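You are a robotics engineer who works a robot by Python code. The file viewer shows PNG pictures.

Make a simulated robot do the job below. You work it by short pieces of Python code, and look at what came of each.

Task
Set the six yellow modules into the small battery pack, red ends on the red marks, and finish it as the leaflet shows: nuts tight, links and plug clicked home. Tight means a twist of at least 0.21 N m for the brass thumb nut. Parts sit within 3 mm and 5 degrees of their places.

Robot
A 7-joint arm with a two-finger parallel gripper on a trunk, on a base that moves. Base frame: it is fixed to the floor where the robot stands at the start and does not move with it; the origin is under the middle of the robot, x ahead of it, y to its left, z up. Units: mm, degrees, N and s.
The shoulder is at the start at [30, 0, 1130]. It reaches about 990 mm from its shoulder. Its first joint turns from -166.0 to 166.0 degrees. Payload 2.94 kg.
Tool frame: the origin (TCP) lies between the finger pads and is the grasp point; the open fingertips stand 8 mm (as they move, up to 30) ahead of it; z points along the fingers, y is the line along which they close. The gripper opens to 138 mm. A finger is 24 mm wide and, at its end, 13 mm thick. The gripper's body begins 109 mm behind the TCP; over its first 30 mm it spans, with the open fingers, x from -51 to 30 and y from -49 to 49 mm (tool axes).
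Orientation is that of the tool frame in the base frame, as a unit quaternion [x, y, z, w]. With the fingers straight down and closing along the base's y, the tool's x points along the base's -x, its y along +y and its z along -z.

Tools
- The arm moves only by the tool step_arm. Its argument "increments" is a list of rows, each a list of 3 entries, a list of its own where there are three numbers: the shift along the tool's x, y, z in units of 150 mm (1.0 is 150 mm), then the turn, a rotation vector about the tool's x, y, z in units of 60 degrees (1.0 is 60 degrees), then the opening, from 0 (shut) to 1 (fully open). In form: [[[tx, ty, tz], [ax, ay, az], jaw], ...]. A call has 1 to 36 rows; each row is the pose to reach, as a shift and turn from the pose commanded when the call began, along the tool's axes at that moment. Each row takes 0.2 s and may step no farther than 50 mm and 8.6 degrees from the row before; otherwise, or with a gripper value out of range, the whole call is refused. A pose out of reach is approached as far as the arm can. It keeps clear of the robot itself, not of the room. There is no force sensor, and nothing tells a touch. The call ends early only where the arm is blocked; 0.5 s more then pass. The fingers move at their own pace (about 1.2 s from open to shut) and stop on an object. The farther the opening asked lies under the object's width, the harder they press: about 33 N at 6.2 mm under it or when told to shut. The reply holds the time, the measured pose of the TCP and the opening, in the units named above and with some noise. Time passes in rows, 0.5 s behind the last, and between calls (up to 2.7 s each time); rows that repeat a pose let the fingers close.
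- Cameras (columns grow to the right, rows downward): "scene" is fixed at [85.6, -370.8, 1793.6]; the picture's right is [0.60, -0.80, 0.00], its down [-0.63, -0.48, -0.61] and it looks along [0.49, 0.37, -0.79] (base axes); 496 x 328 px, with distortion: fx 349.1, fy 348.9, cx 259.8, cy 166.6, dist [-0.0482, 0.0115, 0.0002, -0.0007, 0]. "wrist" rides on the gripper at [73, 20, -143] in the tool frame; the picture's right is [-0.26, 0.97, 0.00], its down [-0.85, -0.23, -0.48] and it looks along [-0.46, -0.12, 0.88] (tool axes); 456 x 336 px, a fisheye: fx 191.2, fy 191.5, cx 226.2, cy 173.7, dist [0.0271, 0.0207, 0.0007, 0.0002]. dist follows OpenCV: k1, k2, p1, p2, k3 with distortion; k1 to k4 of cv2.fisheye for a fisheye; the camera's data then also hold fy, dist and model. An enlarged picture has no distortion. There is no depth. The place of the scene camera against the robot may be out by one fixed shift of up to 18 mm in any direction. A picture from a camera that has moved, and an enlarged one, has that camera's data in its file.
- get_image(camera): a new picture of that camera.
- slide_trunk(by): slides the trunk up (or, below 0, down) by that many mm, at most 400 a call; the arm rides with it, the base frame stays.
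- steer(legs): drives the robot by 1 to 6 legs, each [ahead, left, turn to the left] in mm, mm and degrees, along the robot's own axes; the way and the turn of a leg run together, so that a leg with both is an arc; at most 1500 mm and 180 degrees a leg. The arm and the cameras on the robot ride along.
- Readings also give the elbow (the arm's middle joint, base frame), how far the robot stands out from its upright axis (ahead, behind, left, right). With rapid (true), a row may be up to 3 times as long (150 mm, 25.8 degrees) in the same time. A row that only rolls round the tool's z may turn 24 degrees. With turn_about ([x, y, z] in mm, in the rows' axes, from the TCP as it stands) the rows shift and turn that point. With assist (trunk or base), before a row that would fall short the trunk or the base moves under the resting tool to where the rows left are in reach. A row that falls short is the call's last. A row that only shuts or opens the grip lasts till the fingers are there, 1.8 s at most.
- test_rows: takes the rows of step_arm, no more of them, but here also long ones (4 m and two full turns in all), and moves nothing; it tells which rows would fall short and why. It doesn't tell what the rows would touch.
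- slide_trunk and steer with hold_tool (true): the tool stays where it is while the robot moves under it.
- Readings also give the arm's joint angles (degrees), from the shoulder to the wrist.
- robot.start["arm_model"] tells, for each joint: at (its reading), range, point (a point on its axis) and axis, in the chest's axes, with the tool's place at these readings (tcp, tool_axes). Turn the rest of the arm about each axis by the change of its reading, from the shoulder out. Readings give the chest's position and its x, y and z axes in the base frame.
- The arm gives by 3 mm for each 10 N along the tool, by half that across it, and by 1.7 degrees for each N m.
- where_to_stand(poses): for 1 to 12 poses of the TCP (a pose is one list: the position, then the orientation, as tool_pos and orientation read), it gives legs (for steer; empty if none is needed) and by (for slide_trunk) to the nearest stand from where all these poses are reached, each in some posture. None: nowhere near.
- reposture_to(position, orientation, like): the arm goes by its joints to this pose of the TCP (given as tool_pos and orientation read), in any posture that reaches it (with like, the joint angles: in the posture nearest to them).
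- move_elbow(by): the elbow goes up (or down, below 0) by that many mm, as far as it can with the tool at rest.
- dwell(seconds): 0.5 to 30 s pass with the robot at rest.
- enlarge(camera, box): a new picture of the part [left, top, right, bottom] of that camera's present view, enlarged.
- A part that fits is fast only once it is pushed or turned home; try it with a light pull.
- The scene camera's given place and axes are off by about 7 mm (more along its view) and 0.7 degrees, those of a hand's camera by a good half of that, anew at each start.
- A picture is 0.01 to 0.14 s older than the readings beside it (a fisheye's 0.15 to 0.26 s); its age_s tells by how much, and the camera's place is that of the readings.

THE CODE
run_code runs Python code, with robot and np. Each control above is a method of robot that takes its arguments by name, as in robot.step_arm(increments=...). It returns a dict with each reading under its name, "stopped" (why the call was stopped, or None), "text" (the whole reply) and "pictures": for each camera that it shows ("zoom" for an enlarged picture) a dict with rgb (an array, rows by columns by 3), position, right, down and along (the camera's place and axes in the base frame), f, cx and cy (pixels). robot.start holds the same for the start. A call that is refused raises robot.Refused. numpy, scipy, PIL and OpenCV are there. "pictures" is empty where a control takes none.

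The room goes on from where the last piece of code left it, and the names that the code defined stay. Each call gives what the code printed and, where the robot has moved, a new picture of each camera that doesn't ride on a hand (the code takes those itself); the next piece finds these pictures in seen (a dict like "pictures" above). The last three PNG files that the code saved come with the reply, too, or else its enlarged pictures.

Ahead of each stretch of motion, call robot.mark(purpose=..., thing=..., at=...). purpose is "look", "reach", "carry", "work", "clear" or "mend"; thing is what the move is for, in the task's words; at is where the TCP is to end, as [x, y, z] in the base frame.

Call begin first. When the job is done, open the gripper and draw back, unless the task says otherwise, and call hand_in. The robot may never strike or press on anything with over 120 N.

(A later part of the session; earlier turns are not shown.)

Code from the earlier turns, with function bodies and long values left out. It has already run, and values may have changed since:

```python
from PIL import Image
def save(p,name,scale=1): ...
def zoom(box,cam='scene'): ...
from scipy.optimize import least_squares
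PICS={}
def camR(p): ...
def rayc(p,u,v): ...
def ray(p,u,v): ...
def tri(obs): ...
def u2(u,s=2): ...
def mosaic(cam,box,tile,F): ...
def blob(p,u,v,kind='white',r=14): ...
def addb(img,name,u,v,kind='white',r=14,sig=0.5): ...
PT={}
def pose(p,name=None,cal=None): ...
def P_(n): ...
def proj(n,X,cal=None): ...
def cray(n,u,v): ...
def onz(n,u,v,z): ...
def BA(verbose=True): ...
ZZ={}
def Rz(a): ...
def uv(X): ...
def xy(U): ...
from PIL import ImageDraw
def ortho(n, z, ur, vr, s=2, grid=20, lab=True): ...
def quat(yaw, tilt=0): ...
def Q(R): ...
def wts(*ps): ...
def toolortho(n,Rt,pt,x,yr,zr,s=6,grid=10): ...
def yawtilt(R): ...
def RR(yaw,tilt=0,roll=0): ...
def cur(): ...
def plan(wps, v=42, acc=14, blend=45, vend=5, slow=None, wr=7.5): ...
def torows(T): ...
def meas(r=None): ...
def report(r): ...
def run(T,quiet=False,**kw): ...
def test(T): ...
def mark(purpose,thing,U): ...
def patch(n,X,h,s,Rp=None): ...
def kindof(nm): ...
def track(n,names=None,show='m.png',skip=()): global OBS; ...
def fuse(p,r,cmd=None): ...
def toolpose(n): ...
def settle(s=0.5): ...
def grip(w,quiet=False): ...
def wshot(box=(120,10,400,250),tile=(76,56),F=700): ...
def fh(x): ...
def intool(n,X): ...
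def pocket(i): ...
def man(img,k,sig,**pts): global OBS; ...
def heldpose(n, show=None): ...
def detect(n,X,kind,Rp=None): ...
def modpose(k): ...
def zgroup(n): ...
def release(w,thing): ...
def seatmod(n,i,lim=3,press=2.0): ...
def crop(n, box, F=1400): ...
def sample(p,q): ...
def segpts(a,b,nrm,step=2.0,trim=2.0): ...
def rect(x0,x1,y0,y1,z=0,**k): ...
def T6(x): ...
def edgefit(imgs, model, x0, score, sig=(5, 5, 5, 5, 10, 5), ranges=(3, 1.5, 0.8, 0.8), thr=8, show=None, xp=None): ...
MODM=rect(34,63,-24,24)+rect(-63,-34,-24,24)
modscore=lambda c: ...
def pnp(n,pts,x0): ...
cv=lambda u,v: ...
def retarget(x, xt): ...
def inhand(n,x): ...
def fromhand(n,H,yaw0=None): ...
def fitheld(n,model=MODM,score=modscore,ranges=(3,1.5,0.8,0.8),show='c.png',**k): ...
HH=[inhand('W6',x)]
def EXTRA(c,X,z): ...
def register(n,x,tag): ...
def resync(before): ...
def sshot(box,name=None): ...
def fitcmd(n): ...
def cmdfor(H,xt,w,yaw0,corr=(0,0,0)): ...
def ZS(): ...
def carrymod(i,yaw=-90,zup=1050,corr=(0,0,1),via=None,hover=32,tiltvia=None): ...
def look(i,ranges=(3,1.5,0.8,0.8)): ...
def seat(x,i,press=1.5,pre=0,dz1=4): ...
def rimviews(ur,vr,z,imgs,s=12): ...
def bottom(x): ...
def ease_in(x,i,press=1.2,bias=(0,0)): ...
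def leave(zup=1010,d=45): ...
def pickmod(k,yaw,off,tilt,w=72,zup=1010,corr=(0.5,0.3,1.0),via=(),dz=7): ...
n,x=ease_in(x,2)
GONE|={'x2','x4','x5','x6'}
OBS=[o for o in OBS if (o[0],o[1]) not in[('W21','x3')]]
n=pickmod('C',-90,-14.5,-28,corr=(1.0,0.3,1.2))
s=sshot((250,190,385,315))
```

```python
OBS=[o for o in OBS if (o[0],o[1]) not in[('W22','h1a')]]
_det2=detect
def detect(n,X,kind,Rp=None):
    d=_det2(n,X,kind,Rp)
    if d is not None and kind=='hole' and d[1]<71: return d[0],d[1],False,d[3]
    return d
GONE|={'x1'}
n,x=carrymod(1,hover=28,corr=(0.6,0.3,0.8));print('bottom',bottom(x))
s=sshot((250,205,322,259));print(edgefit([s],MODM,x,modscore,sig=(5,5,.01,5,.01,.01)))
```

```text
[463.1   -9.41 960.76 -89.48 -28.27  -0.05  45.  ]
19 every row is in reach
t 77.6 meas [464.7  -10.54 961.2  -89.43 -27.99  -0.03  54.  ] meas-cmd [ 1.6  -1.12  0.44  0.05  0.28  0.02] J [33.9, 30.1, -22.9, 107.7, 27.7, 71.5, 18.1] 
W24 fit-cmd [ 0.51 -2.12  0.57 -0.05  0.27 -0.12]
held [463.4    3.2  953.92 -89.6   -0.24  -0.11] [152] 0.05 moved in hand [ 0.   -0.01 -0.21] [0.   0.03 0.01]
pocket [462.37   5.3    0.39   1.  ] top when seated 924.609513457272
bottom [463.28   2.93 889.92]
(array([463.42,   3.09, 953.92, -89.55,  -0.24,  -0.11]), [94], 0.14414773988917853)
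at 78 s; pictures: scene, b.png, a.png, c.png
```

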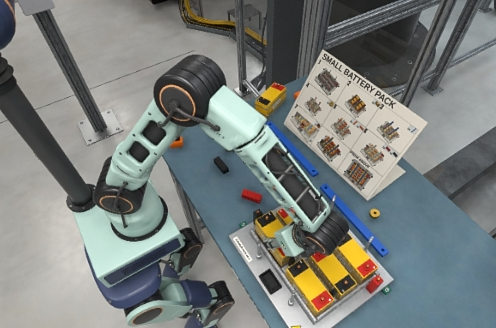

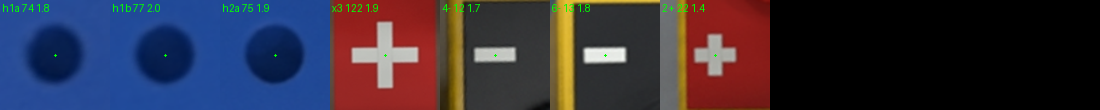

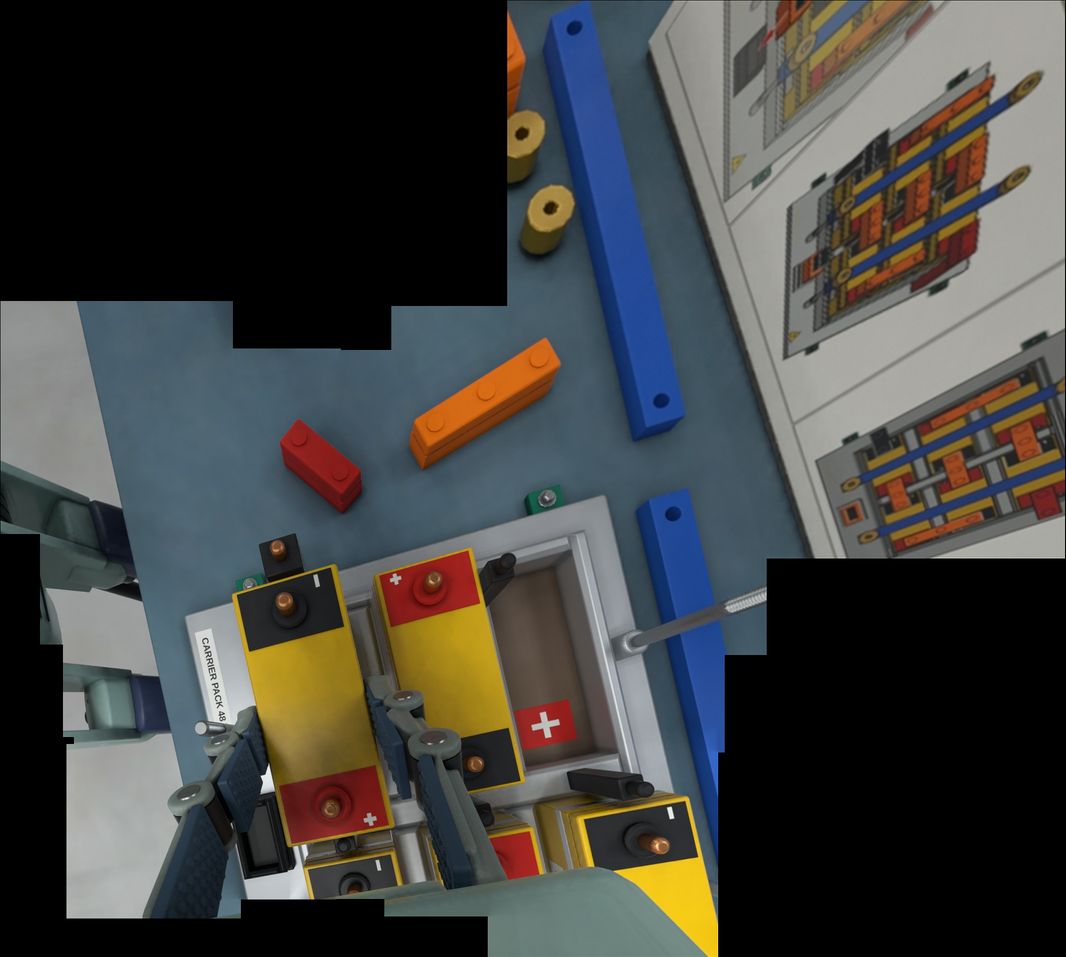

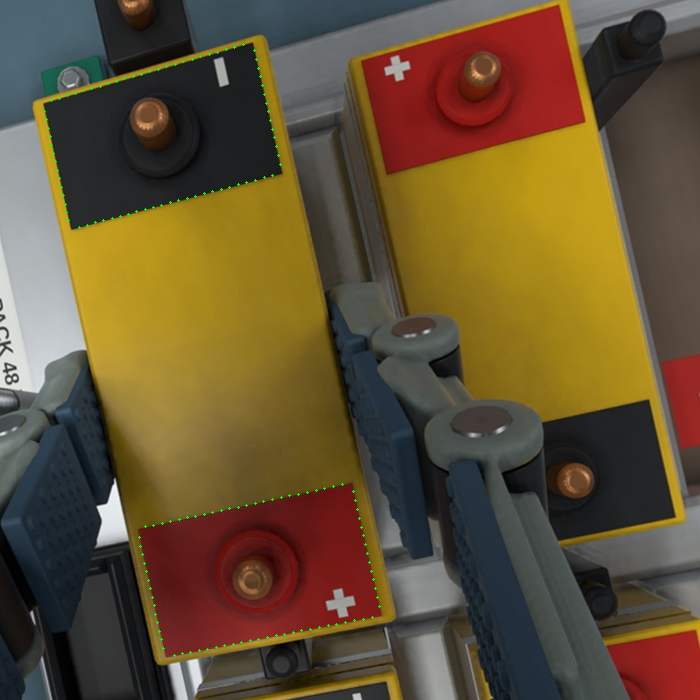

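```python
def to_rim(x,i,k=0.85):
    p=pocket(i);b=bottom(x);q=cur();yaw=90 if i in(2,5) else -90
    q[:2]+=k*(p[:2]-b[:2]);q[3]+=(yaw+p[2]-x[3]+180)%360-180;q[2]-=b[2]-885
    run(plan([q],v=3,acc=3,vend=2),quiet=True);report(settle());n,x=look(i);print('bottom',bottom(x));return n,x
n,x=to_rim(x,1)
```

```text
t 78.8 meas [463.02  -7.95 956.4  -89.43 -27.99  -0.03  54.  ] meas-cmd [ 0.69 -0.55  0.57  0.05  0.28  0.02] J [33.9, 30.4, -22.7, 108.4, 27.9, 70.6, 17.7] 
W26 fit-cmd [-0.25 -1.68  0.27 -0.04  0.31 -0.12]
held [461.86   5.57 948.86 -89.6   -0.28  -0.09] [152] 0.05 moved in hand [ 0.02 -0.01 -0.19] [-0.02  0.   -0.01]
pocket [462.38   5.42   0.39   1.  ] top when seated 924.7937094813674
bottom [461.76   5.25 884.87]
at 79 s; pictures: scene, b.png, a.png, c.png
```

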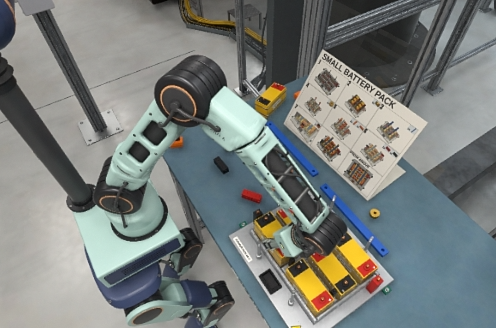

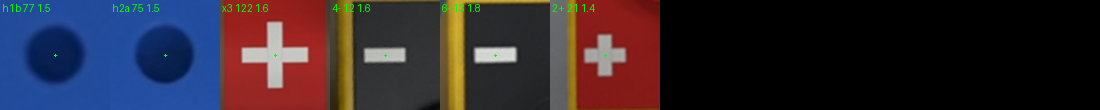

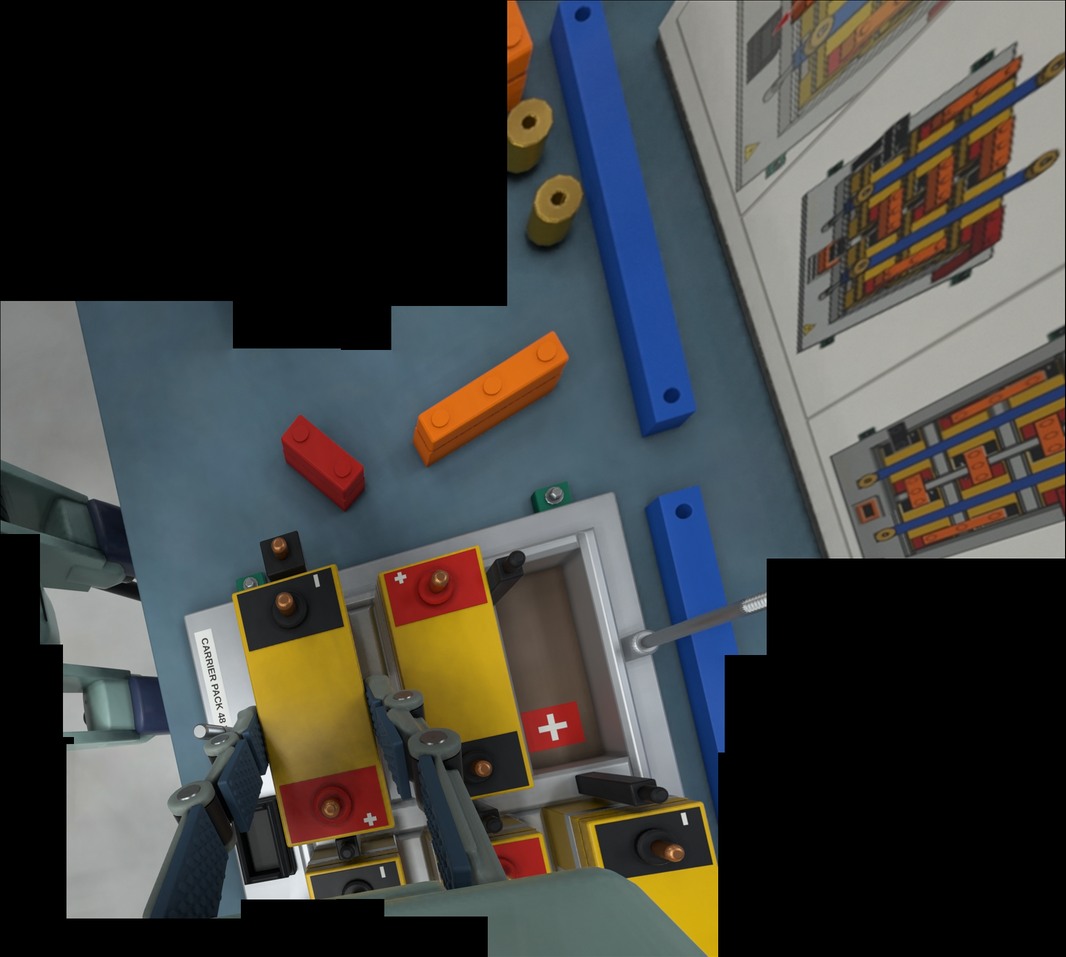

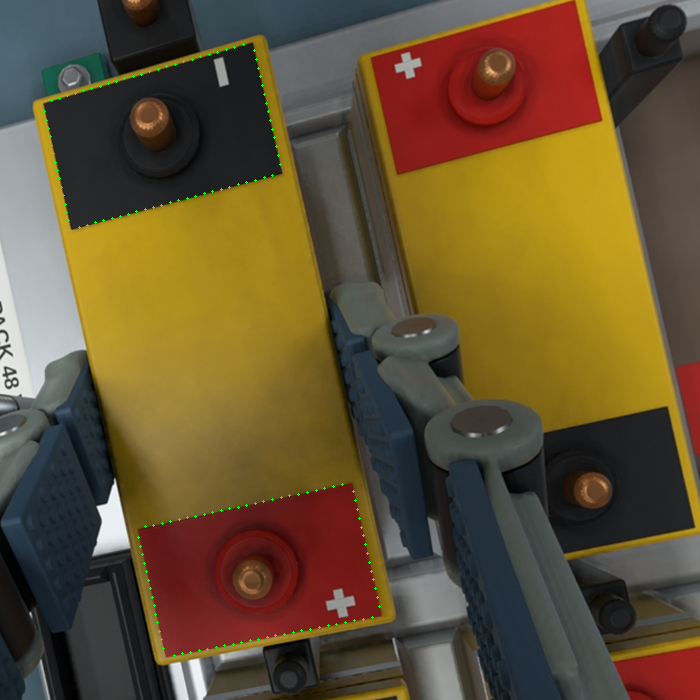

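```python
n,x=ease_in(x,1,bias=(-0.4,-0.15))
```

```text
shift [ 0.22  0.02 -0.5  -0.01  0.    0.    0.  ]
t 80.2 meas [462.3   -8.   945.1  -89.43 -27.99  -0.03  54.  ] meas-cmd [-0.25 -0.61 -1.87  0.06  0.28  0.02] J [34.1, 31.4, -22.4, 108.7, 28.4, 69.5, 17.1] 
t 81.4 meas [462.56  -6.95 931.4  -89.31 -28.06   0.07  54.  ] meas-cmd [0.   0.44 0.84 0.18 0.2  0.12] J [34.7, 33.0, -22.0, 109.1, 29.3, 67.9, 15.9] 
W27 fit-cmd [-0.61 -0.94  1.47 -0.05  0.2  -0.03]
held [461.75   6.25 924.94 -89.64  -0.08  -0.03] [152] 0.06 moved in hand [-0.03 -0.01 -0.14] [ 0.02  0.09 -0.01]
pocket [462.39   5.5    0.4    1.  ] top when seated 924.9497189618475
at 81 s; pictures: scene, b.png, a.png, c.png
```

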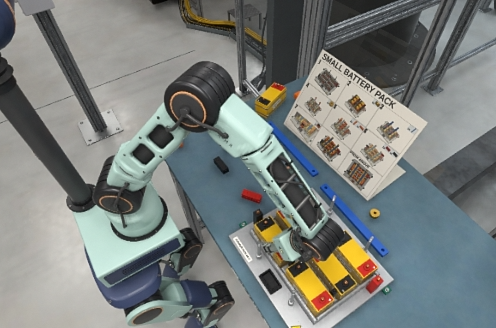

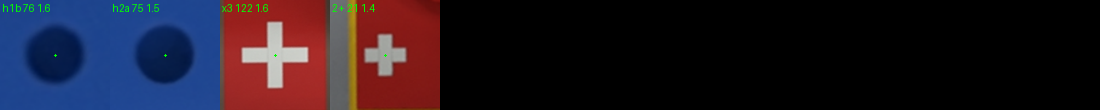

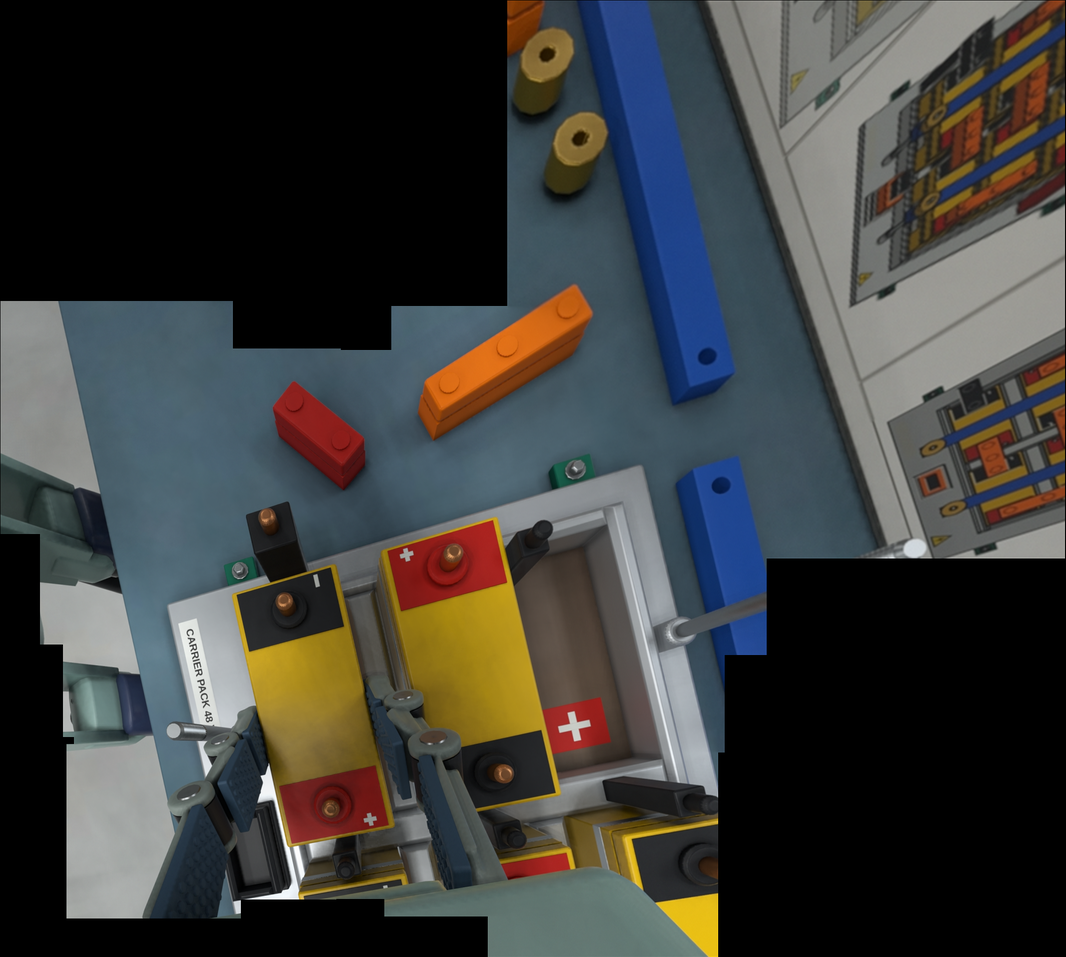

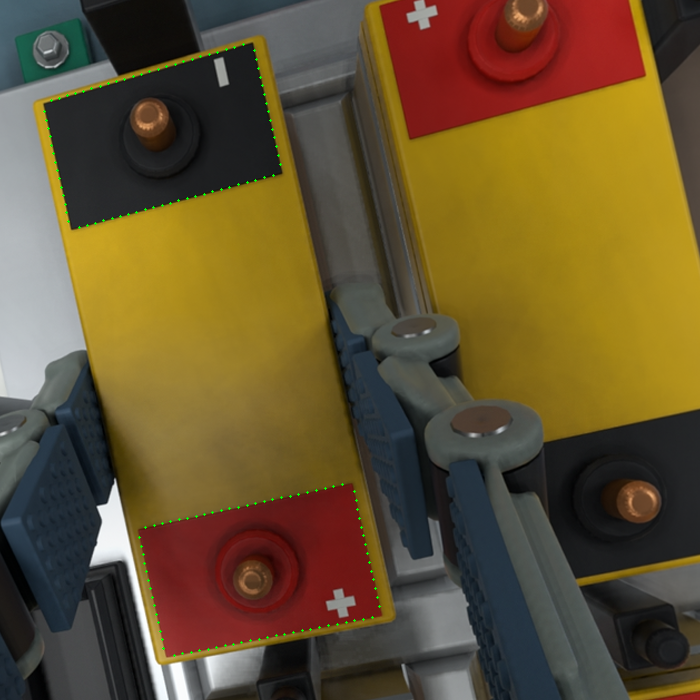

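```python
register(n,x,'1')
release(60,'yellow module')
n=pickmod('F',22,14.5,28,corr=(0.5,0.3,1.2),via=[[630,400,1020,0,15,0,72]])
s=sshot((250,190,385,315));track(s,['1+','1-','2+','2-','4+','4-','5+','5-','6+','6-'],show=None);BA()
for k in '12456': print(k,modpose(k),pocket(int(k)))
```

```text
25 every row is in reach
t 88.2 meas [766.8  498.93 921.4   22.12  27.8    0.04  54.1 ] meas-cmd [-2.7  -1.18 -0.34  0.08 -0.2   0.04] J [-19.8, 39.1, 6.7, 96.5, -18.1, 17.4, 18.3] 
W28 fit-cmd [-2.57 -1.18 -0.49 -0.   -0.14 -0.06] module [783.05 505.44 913.    22.04   0.07   0.01] [126] 0.1322337216862335 was [782.44 505.25 913.54] 22.04119066243743 in hand [-11.51   0.01  15.42]
cost 117.68163489742054 dof 369
scene [-5.11  1.9  -4.06 -0.67 -0.02 -0.21] [0.88 0.86 0.82 0.04 0.05 0.04]
wrist [-0.03  5.24 -1.04 -0.01  0.03 -0.55] [0.25 0.28 0.36 0.04 0.04 0.05]
  W26 [-0.32 -1.    0.31 -0.01  0.01 -0.05]
  W27 [-0.54 -0.93  0.15 -0.07 -0.   -0.04]
  W3 [-0.14  0.18  0.14  0.    0.02  0.03]
  W4 [-0.1  -0.49 -0.25 -0.01 -0.03  0.02]
  W5 [ 0.08  0.42 -0.06  0.03 -0.    0.03]
  W6 [ 0.47  0.47 -0.41 -0.03 -0.05 -0.06]
  W7 [-0.07  0.04 -0.07 -0.02  0.03  0.05]
  W8 [ 0.17  1.14  0.41  0.04 -0.03 -0.01]
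{'bartop': (np.float64(860.6), np.float64(0.5)), 'bolt': (np.float64(858.1), np.float64(0.9)), 'floor': (np.float64(860.9), np.float64(0.5)), 'modtop': (np.float64(913.5), np.float64(0.4)), 'nuttop': (np.float64(865.1), np.float64(0.9)), 'packtop': (np.float64(925.5), np.float64(0.4)), 'post': (np.float64(934.2), np.float64(0.9)), 'studtop': (np.float64(957.8), np.float64(0.7)), 'tip': (np.float64(925.3), np.float64(0.6))}
1 (array([461.75,   6.15, 925.54]), np.float64(-89.64243392702349)) [462.39   5.5    0.4    1.  ]
2 (array([536.95,   6.57, 925.54]), np.float64(90.35926754485189)) [536.37   6.01   0.4    1.  ]
4 (array([ 463.01, -146.09,  925.53]), np.float64(-89.41115537523885)) [ 463.44 -146.46    0.4     1.  ]
5 (array([ 536.9 , -146.49,  925.54]), np.float64(90.39211891601713)) [ 537.42 -145.95    0.4     1.  ]
6 (array([ 612.03, -144.85,  925.57]), np.float64(-89.60944119238154)) [ 611.4  -145.43    0.4     1.  ]
at 88 s; pictures: scene, c.png, a.png
```

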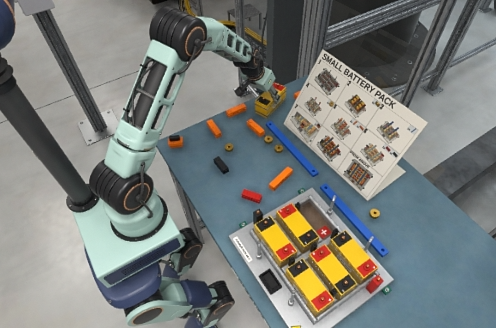

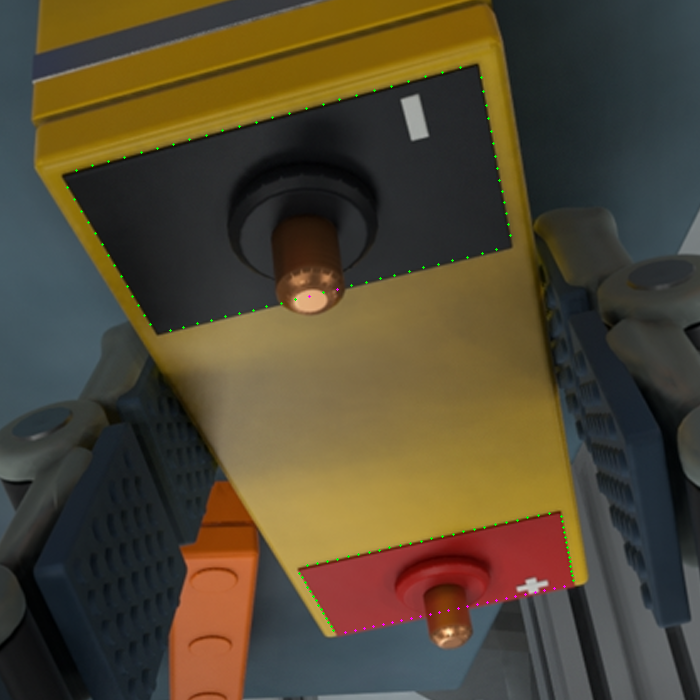

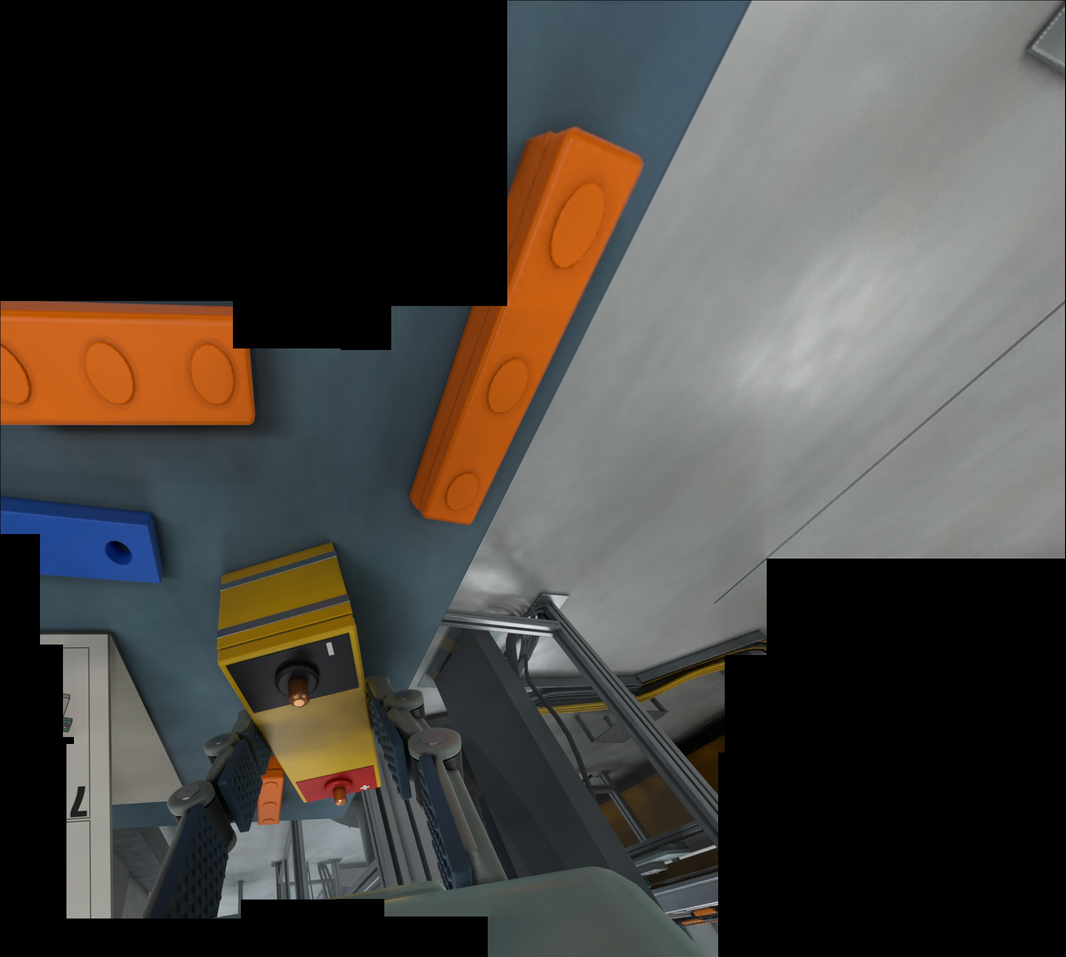

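```python
GONE|={'x3'}
n,x=carrymod(3,hover=28,corr=(0.6,0.8,0.8),via=[[660,400,1050,-10,28,0,45]]);print('bottom',bottom(x))
s=sshot((285,185,367,239));print(edgefit([s],MODM,x,modscore,sig=(5,5,.01,5,.01,.01)))
```

```text
[610.84  24.72 961.98 -89.6   27.93  -0.07  45.  ]
23 every row is in reach
t 93.8 meas [610.09  25.58 959.8  -89.1   27.85  -0.25  54.1 ] meas-cmd [-0.75  0.86 -2.18  0.5  -0.08 -0.17] J [-13.0, 27.6, -28.4, 113.7, -24.0, 37.9, 96.2] 
W30 fit-cmd [-0.61  1.33 -2.12  0.36 -0.12 -0.06]
held [610.39   8.73 951.59 -89.28   0.08  -0.09] [126] 0.12 moved in hand [ 0.05 -0.05 -0.02] [ 0.04 -0.04 -0.01]
pocket [610.32   6.53   0.4    1.  ] top when seated 925.0405646962038
bottom [610.29   8.81 887.59]
(array([610.14,   8.48, 951.59, -89.15,   0.08,  -0.09]), [122], 0.14035340975619248)
at 94 s; pictures: scene, b.png, a.png, c.png
```

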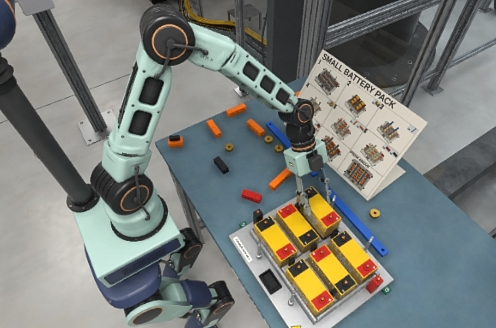

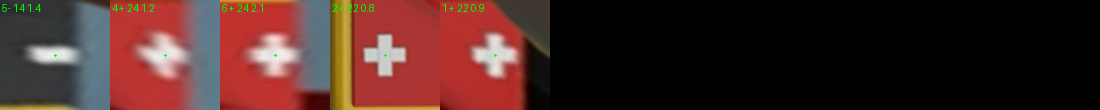

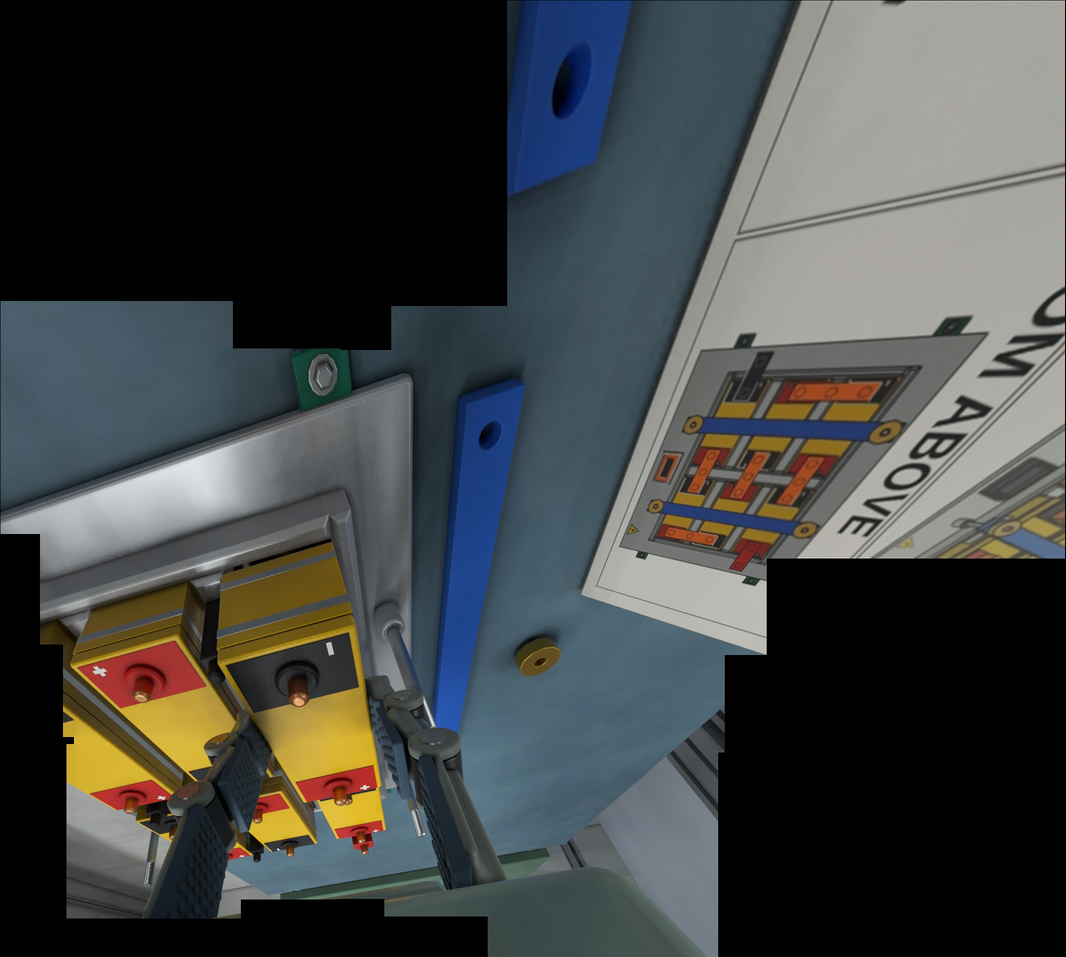

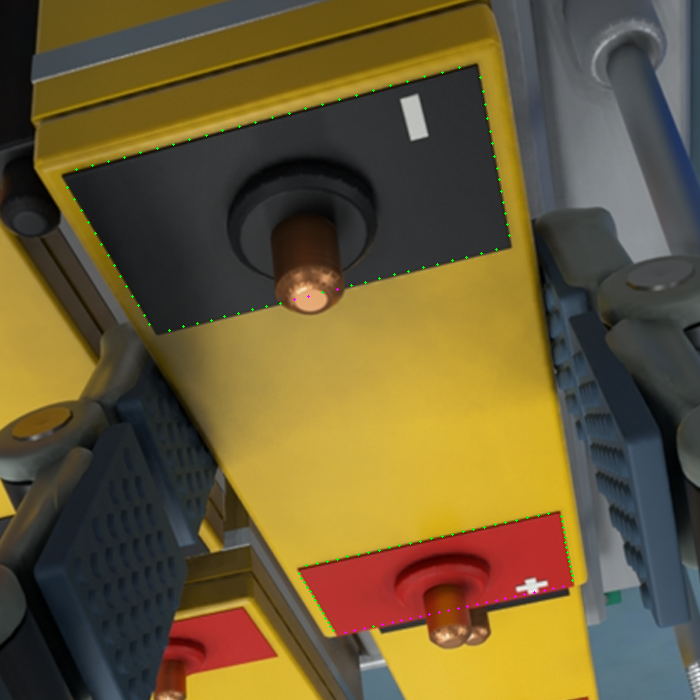

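```python
def to_rim(x,i,k=0.85):
    p=pocket(i);b=bottom(x);q=cur();yaw=90 if i in(2,5) else -90
    q[:2]+=k*(p[:2]-b[:2]);q[3]+=(yaw+p[2]-x[3]+180)%360-180;q[2]-=b[2]-(ZZ['floor']+24)
    run(plan([q],v=3,acc=3,vend=2),quiet=True);report(settle());n,x=look(i);print('bottom',bottom(x));return n,x
n,x=to_rim(x,3,0.62)
s=sshot((285,185,367,239));print(edgefit([s],MODM,x,modscore,sig=(5,5,.01,5,.01,.01)))
```

```text
t 94.8 meas [610.74  24.65 958.1  -89.56  27.95  -0.36  54.1 ] meas-cmd [-0.12  1.35 -1.27  0.36  0.02 -0.29] J [-12.9, 28.0, -28.5, 113.5, -23.8, 38.0, 96.5] 
W32 fit-cmd [-0.17  1.29 -1.04  0.2  -0.01 -0.16]
held [610.68   7.26 950.09 -89.81  -0.03  -0.19] [126] 0.12 moved in hand [0.01 0.   0.  ] [ 0.01  0.   -0.01]
pocket [610.34   6.54   0.4    1.  ] top when seated 925.0296819320878
bottom [610.46   7.23 886.09]
(array([609.96,   6.85, 950.09, -89.71,  -0.03,  -0.19]), [122], 0.11690893638559922)
at 95 s; pictures: scene, b.png, a.png, c.png
```

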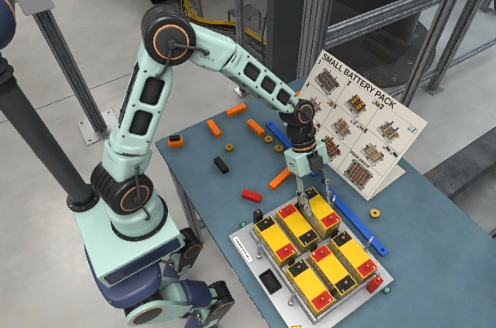

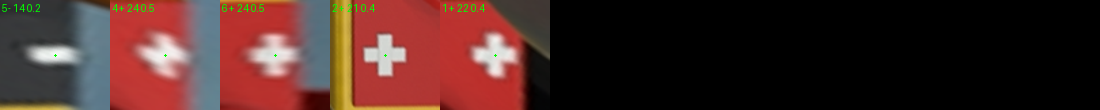

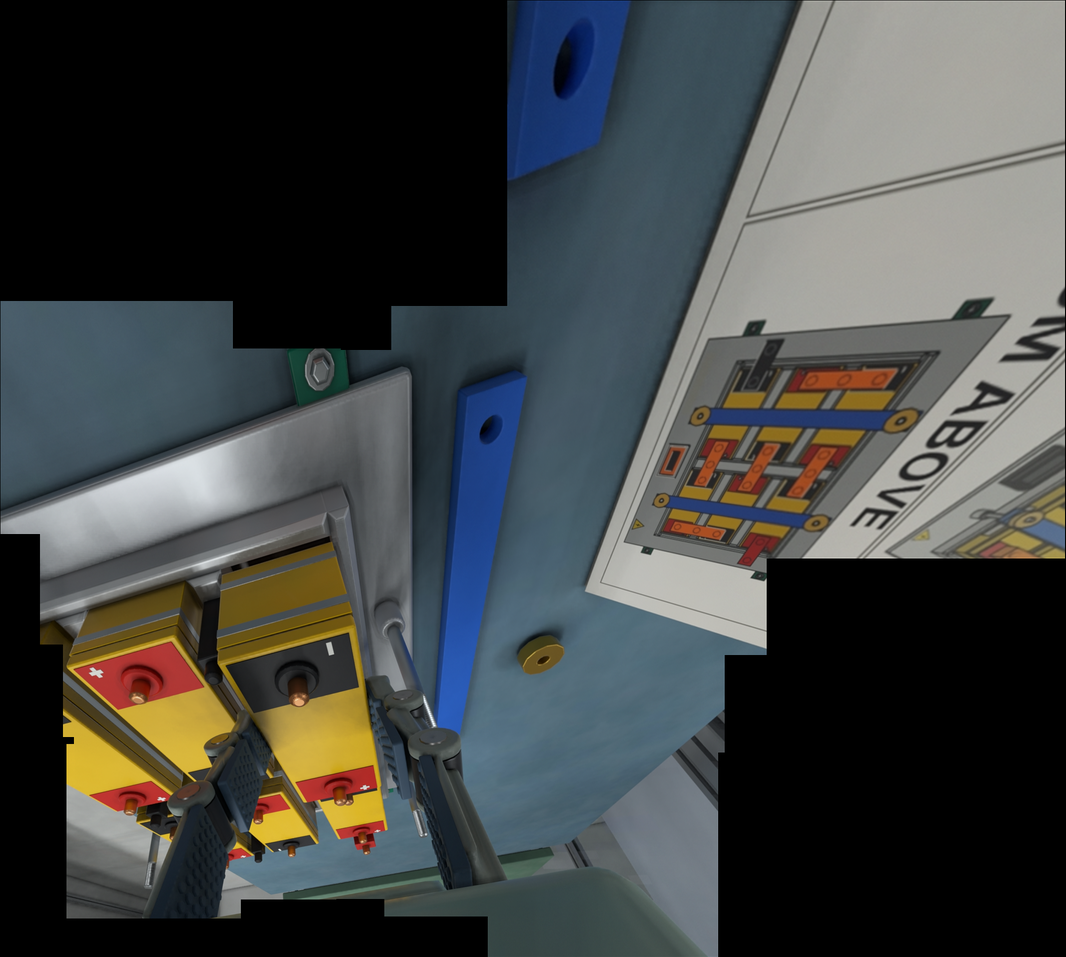

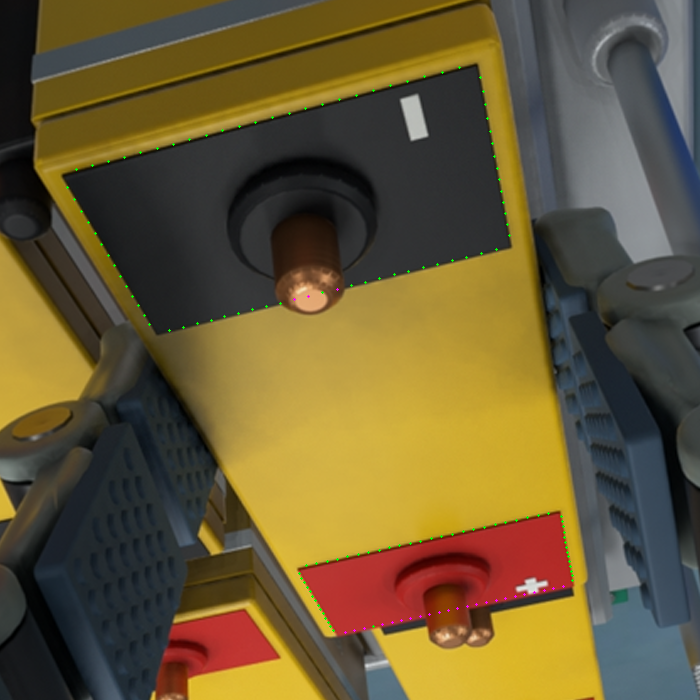

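```python
def ease_in(x,i,press=1.2,bias=(0,0),ky=1):
    p=pocket(i);b=bottom(x);q=cur();d0=fitcmd(n)[2];yaw=90 if i in(2,5) else -90
    e=(yaw+p[2]-x[3]+180)%360-180
    q1=q.copy();q1[:2]+=p[:2]-b[:2]+bias;q1[3]+=e*ky;q1[2]-=max(0.5,b[2]-ZZ['floor']-24.5);print('shift',q1-q);assert np.abs(q1-q)[[0,1,3]].max()<2.5
    q2=q1.copy();q2[2]=q[2]-(b[2]-ZZ['floor']-16)
    T=np.vstack([plan([q1],v=4,acc=4,vend=2),np.linspace(q1,q2,5)[1:]]);run(T)
    if meas()[2]-cur()[2]-d0>2.0: print('CAUGHT');return look(i)
    q3=q2.copy();q3[2]=q[2]-(x[2]-ZS())-press
    run(plan([q3],v=9,acc=5,vend=3),quiet=True);report(settle());return look(i)
n,x=ease_in(x,3,bias=(0.12,0),ky=0)
```

```text
shift [-0.01 -0.69 -0.62  0.    0.    0.    0.  ]
t 96.3 meas [610.49  23.28 950.2  -89.51  27.66  -0.17  54.1 ] meas-cmd [-0.36  0.67 -0.05  0.41 -0.27 -0.1 ] J [-12.3, 29.1, -28.2, 113.5, -23.4, 36.8, 96.3] 
t 97.6 meas [610.16  23.9  934.1  -89.57  28.16  -0.07  54.1 ] meas-cmd [-0.69  1.3   0.99  0.35  0.24  0.  ] J [-12.9, 31.1, -28.6, 114.3, -23.8, 34.3, 98.0] 
W34 fit-cmd [-0.94  1.17  0.33  0.17  0.12 -0.  ]
held [609.91   6.36 925.3  -89.71  -0.04   0.09] [141] 0.21 moved in hand [-0.09 -0.02 -0.02] [-0.15  0.12  0.01]
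pocket [610.32   6.53   0.4    1.  ] top when seated 925.0801969512023
at 98 s; pictures: scene, b.png, a.png, c.png
```

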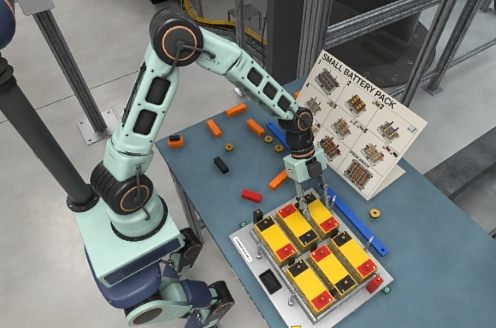

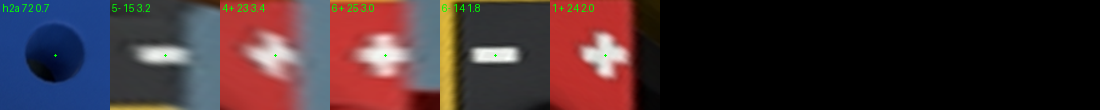

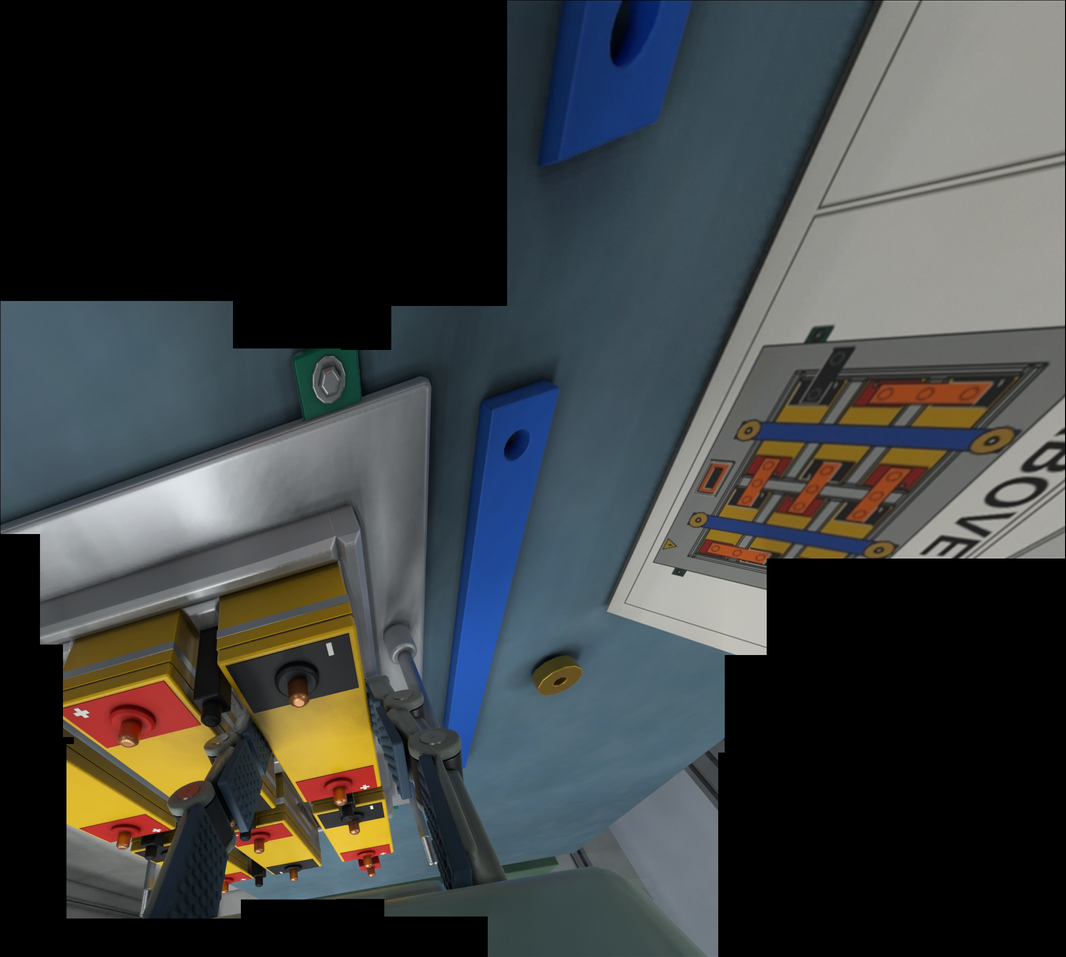

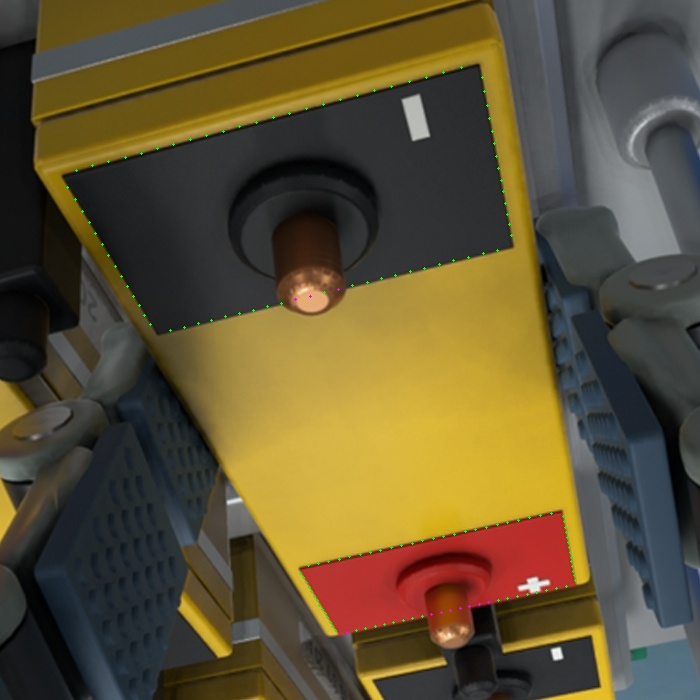

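```python
register(n,x,'3')
Rt,pt=toolpose('W2');s=least_squares(fh,[0,13,0,41,0,42,-40]);print('hubs',s.x)
def seenin(X,names=None,maxn=12,h=9):
    out=[]
    for k in names or [k for k in PICS if k[0] in 'WS' and k!='W1']:
        p=PICS[k];R,t=pose(p,k);Y=(X-t)@R
        if Y[2]<20: continue
        q=proj(k,X);H,W=p['rgb'].shape[:2]
        if 10<q[0]<W-10 and 10<q[1]<H-10 and p['rgb'][int(q[1]),int(q[0])].sum()>0: out.append(k)
    return out
def strip(X,names,h=8,s=8,r=4):
    ims=[]
    for k in names:
        a=patch(k,X,h,s)[0];im=Image.fromarray(a);d=ImageDraw.Draw(im);c=h*s;d.ellipse([c-r*s,c-r*s,c+r*s,c+r*s],outline=(255,0,255));d.text((1,1),k,fill=(0,255,0));ims.append(np.array(im))
    return ims
def sheet(rows,name):
    m=max(len(r) for r in rows);save(np.vstack([np.hstack(r+[r[0]*0]*(m-len(r))) for r in rows]),name)
STUD={1:(-128,76),2:(-128,-76),3:(128,76),4:(128,-76)}
rows=[]
for i in STUD:
    X=xy(np.r_[pocket(STUD[i])[:2],ZZ['studtop']]);print(i,uv(X),uv(PT['stud%d'%i]));rows.append(strip(X,seenin(X)[:14]))
sheet(rows,'a.png')
NUT={1:uv(PT['nut1']),2:uv(PT['nut2']),3:uv(onz('S0',789,536,ZZ['nuttop'])),4:uv(PT['nut4'])};print(NUT)
sheet([strip(xy(NUT[i]),seenin(xy(NUT[i]))[:9],20,5,15) for i in NUT],'b.png')
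for k in('h1a','h1b','h2a','h2b'): print(k,uv(PT[k]))
```

```text
hubs [  0.48  12.86   0.01  40.47  -9.01  41.64 -47.84]
1 [408.4    5.13 957.93] [408.34   5.52 957.9 ]
2 [ 409.45 -146.81  957.93] [ 409.32 -146.64  957.93]
3 [664.3    6.91 957.93] [664.75   7.74 957.96]
4 [ 665.35 -145.03  957.93] [ 665.23 -144.69  957.92]
{1: array([537.57, 400.61, 865.22]), 2: array([673.71, 356.88, 865.22]), 3: array([680.98, 302.82, 865.22]), 4: array([780.83, -69.23, 865.21])}
h1a [721.1  415.83 860.7 ]
h1b [722.87 159.96 860.69]
h2a [715.23  85.69 860.69]
h2b [ 717.14 -170.27  860.68]
at 98 s; pictures: a.png, b.png
```

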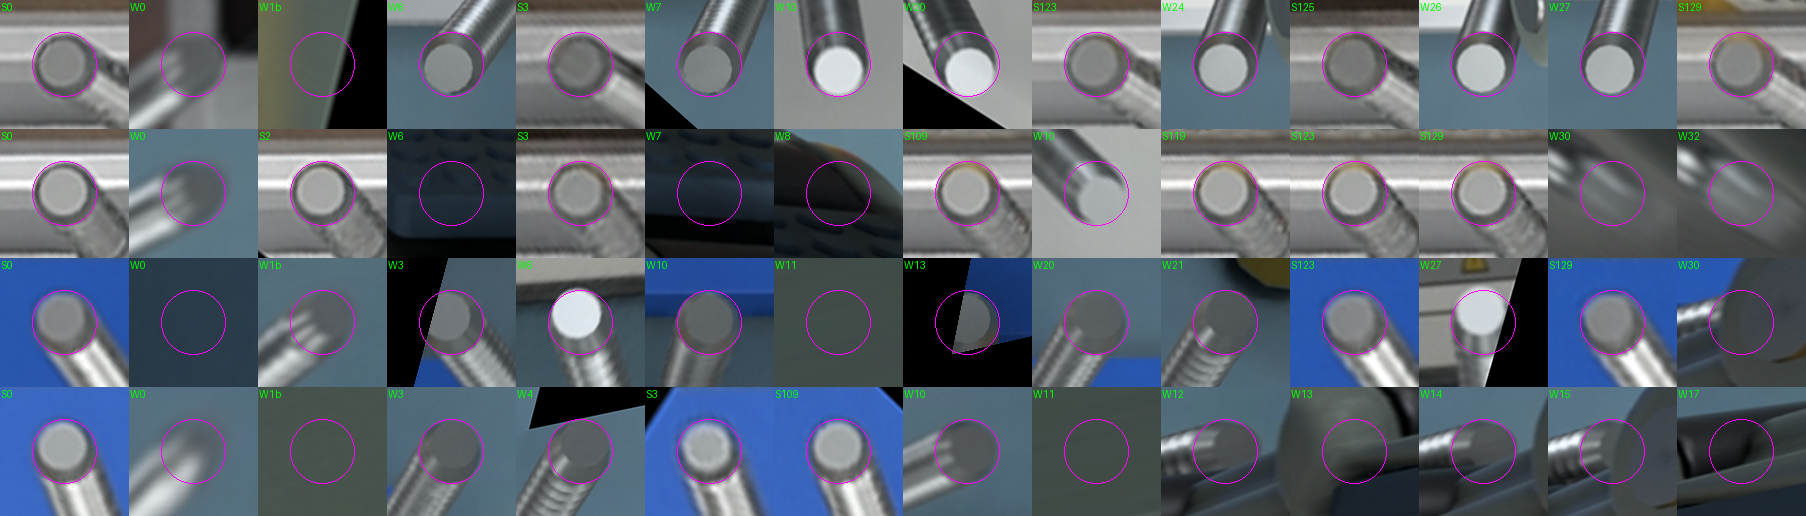

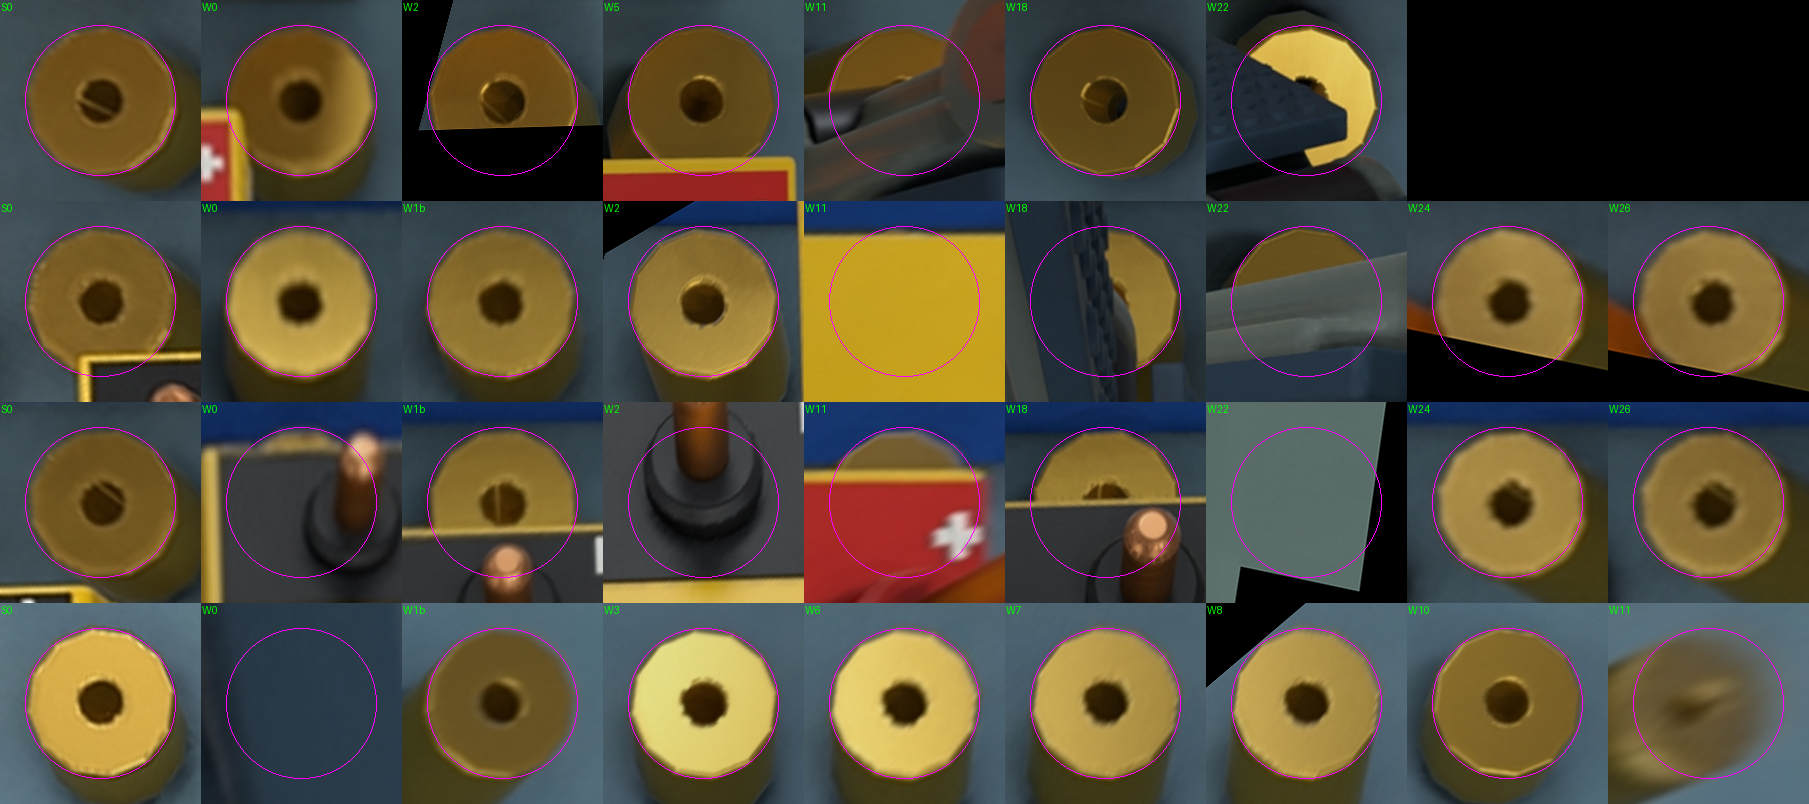

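```python
def circ(cx,cy,r,z=0,n=24,inward=False):
    s=-1 if inward else 1
    return [(np.array([cx+r*np.cos(a),cy+r*np.sin(a),z]),s*np.array([np.cos(a),np.sin(a),0])) for a in np.arange(n)*2*np.pi/n]
BARM=segpts((-140,-12,0),(140,-12,0),(0,-1,0),step=4)+segpts((-140,12,0),(140,12,0),(0,1,0),step=4)+circ(128,0,5,n=36,inward=True)+circ(-128,0,5,n=36,inward=True)
barscore=lambda c:c[...,2]-0.6*c[...,0]
def barpose(k):
    a,b=uv(PT['h%da'%k]),uv(PT['h%db'%k]);d=b-a;return np.r_[(a+b)/2,np.degrees(np.arctan2(d[1],d[0])),0,0]
print(edgefit(['S0','W24'],BARM,barpose(1),barscore,show='b.png'),barpose(1))
TABLE=ZZ['floor']-12.3;TIP=28.7
release(60,'yellow module')
xb=barpose(2);tgt=np.r_[xb[0]+1.0,xb[1],TABLE+1.5+TIP+1.0,xb[3],0,0,44]
T=plan(leave(1010)+[np.r_[tgt[:2],1010,tgt[3:]],tgt],slow=(25,10),blend=[20,30,45],vend=3);test(T)
mark('reach','blue bar',tgt);run(T);grip(15)
GONE|={'h2a','h2b'}
n=wshot((110,0,390,270));track(n,show='m.png');BA(False)
x,k,e=edgefit([n],BARM,barpose(2),barscore,sig=(5,5,.3,5,.1,.3),show='c.png');HH[0]=inhand(n,x);print(n,fitcmd(n),x,k,e,barpose(2),HH[0][1]);save(PICS[n],'a.png',.5)
```

```text
(array([722.19, 288.11, 860.5 , -89.6 ,  -0.02,  -0.16]), [212, 212], 0.19974046711366986) [721.98 287.9  860.69 -89.6    0.     0.  ]
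13 every row is in reach
t 101.1 meas [716.13 -42.08 880.1  -89.65   0.03  -0.16  44.3 ] meas-cmd [-1.05  0.21  0.18 -0.07  0.03 -0.16] J [20.5, 51.5, -10.9, 74.7, 10.5, 54.7, 56.5] 
t 101.8 meas [715.78 -40.82 880.5  -89.65   0.03  -0.16  23.8 ] meas-cmd [-1.4   1.46  0.58 -0.07  0.03 -0.16] J [20.5, 51.5, -10.9, 74.8, 10.5, 54.7, 56.5] 
W35 [-1.3   0.8   0.19 -0.13  0.12 -0.07] [715.98 -42.7  861.17 -89.66   0.02  -0.15] [187] 0.3784180173783509 [716.14 -42.26 860.72 -89.57   0.     0.  ] [-1.18  0.11 18.94]
at 102 s; pictures: scene, m.png, c.png, a.png
```

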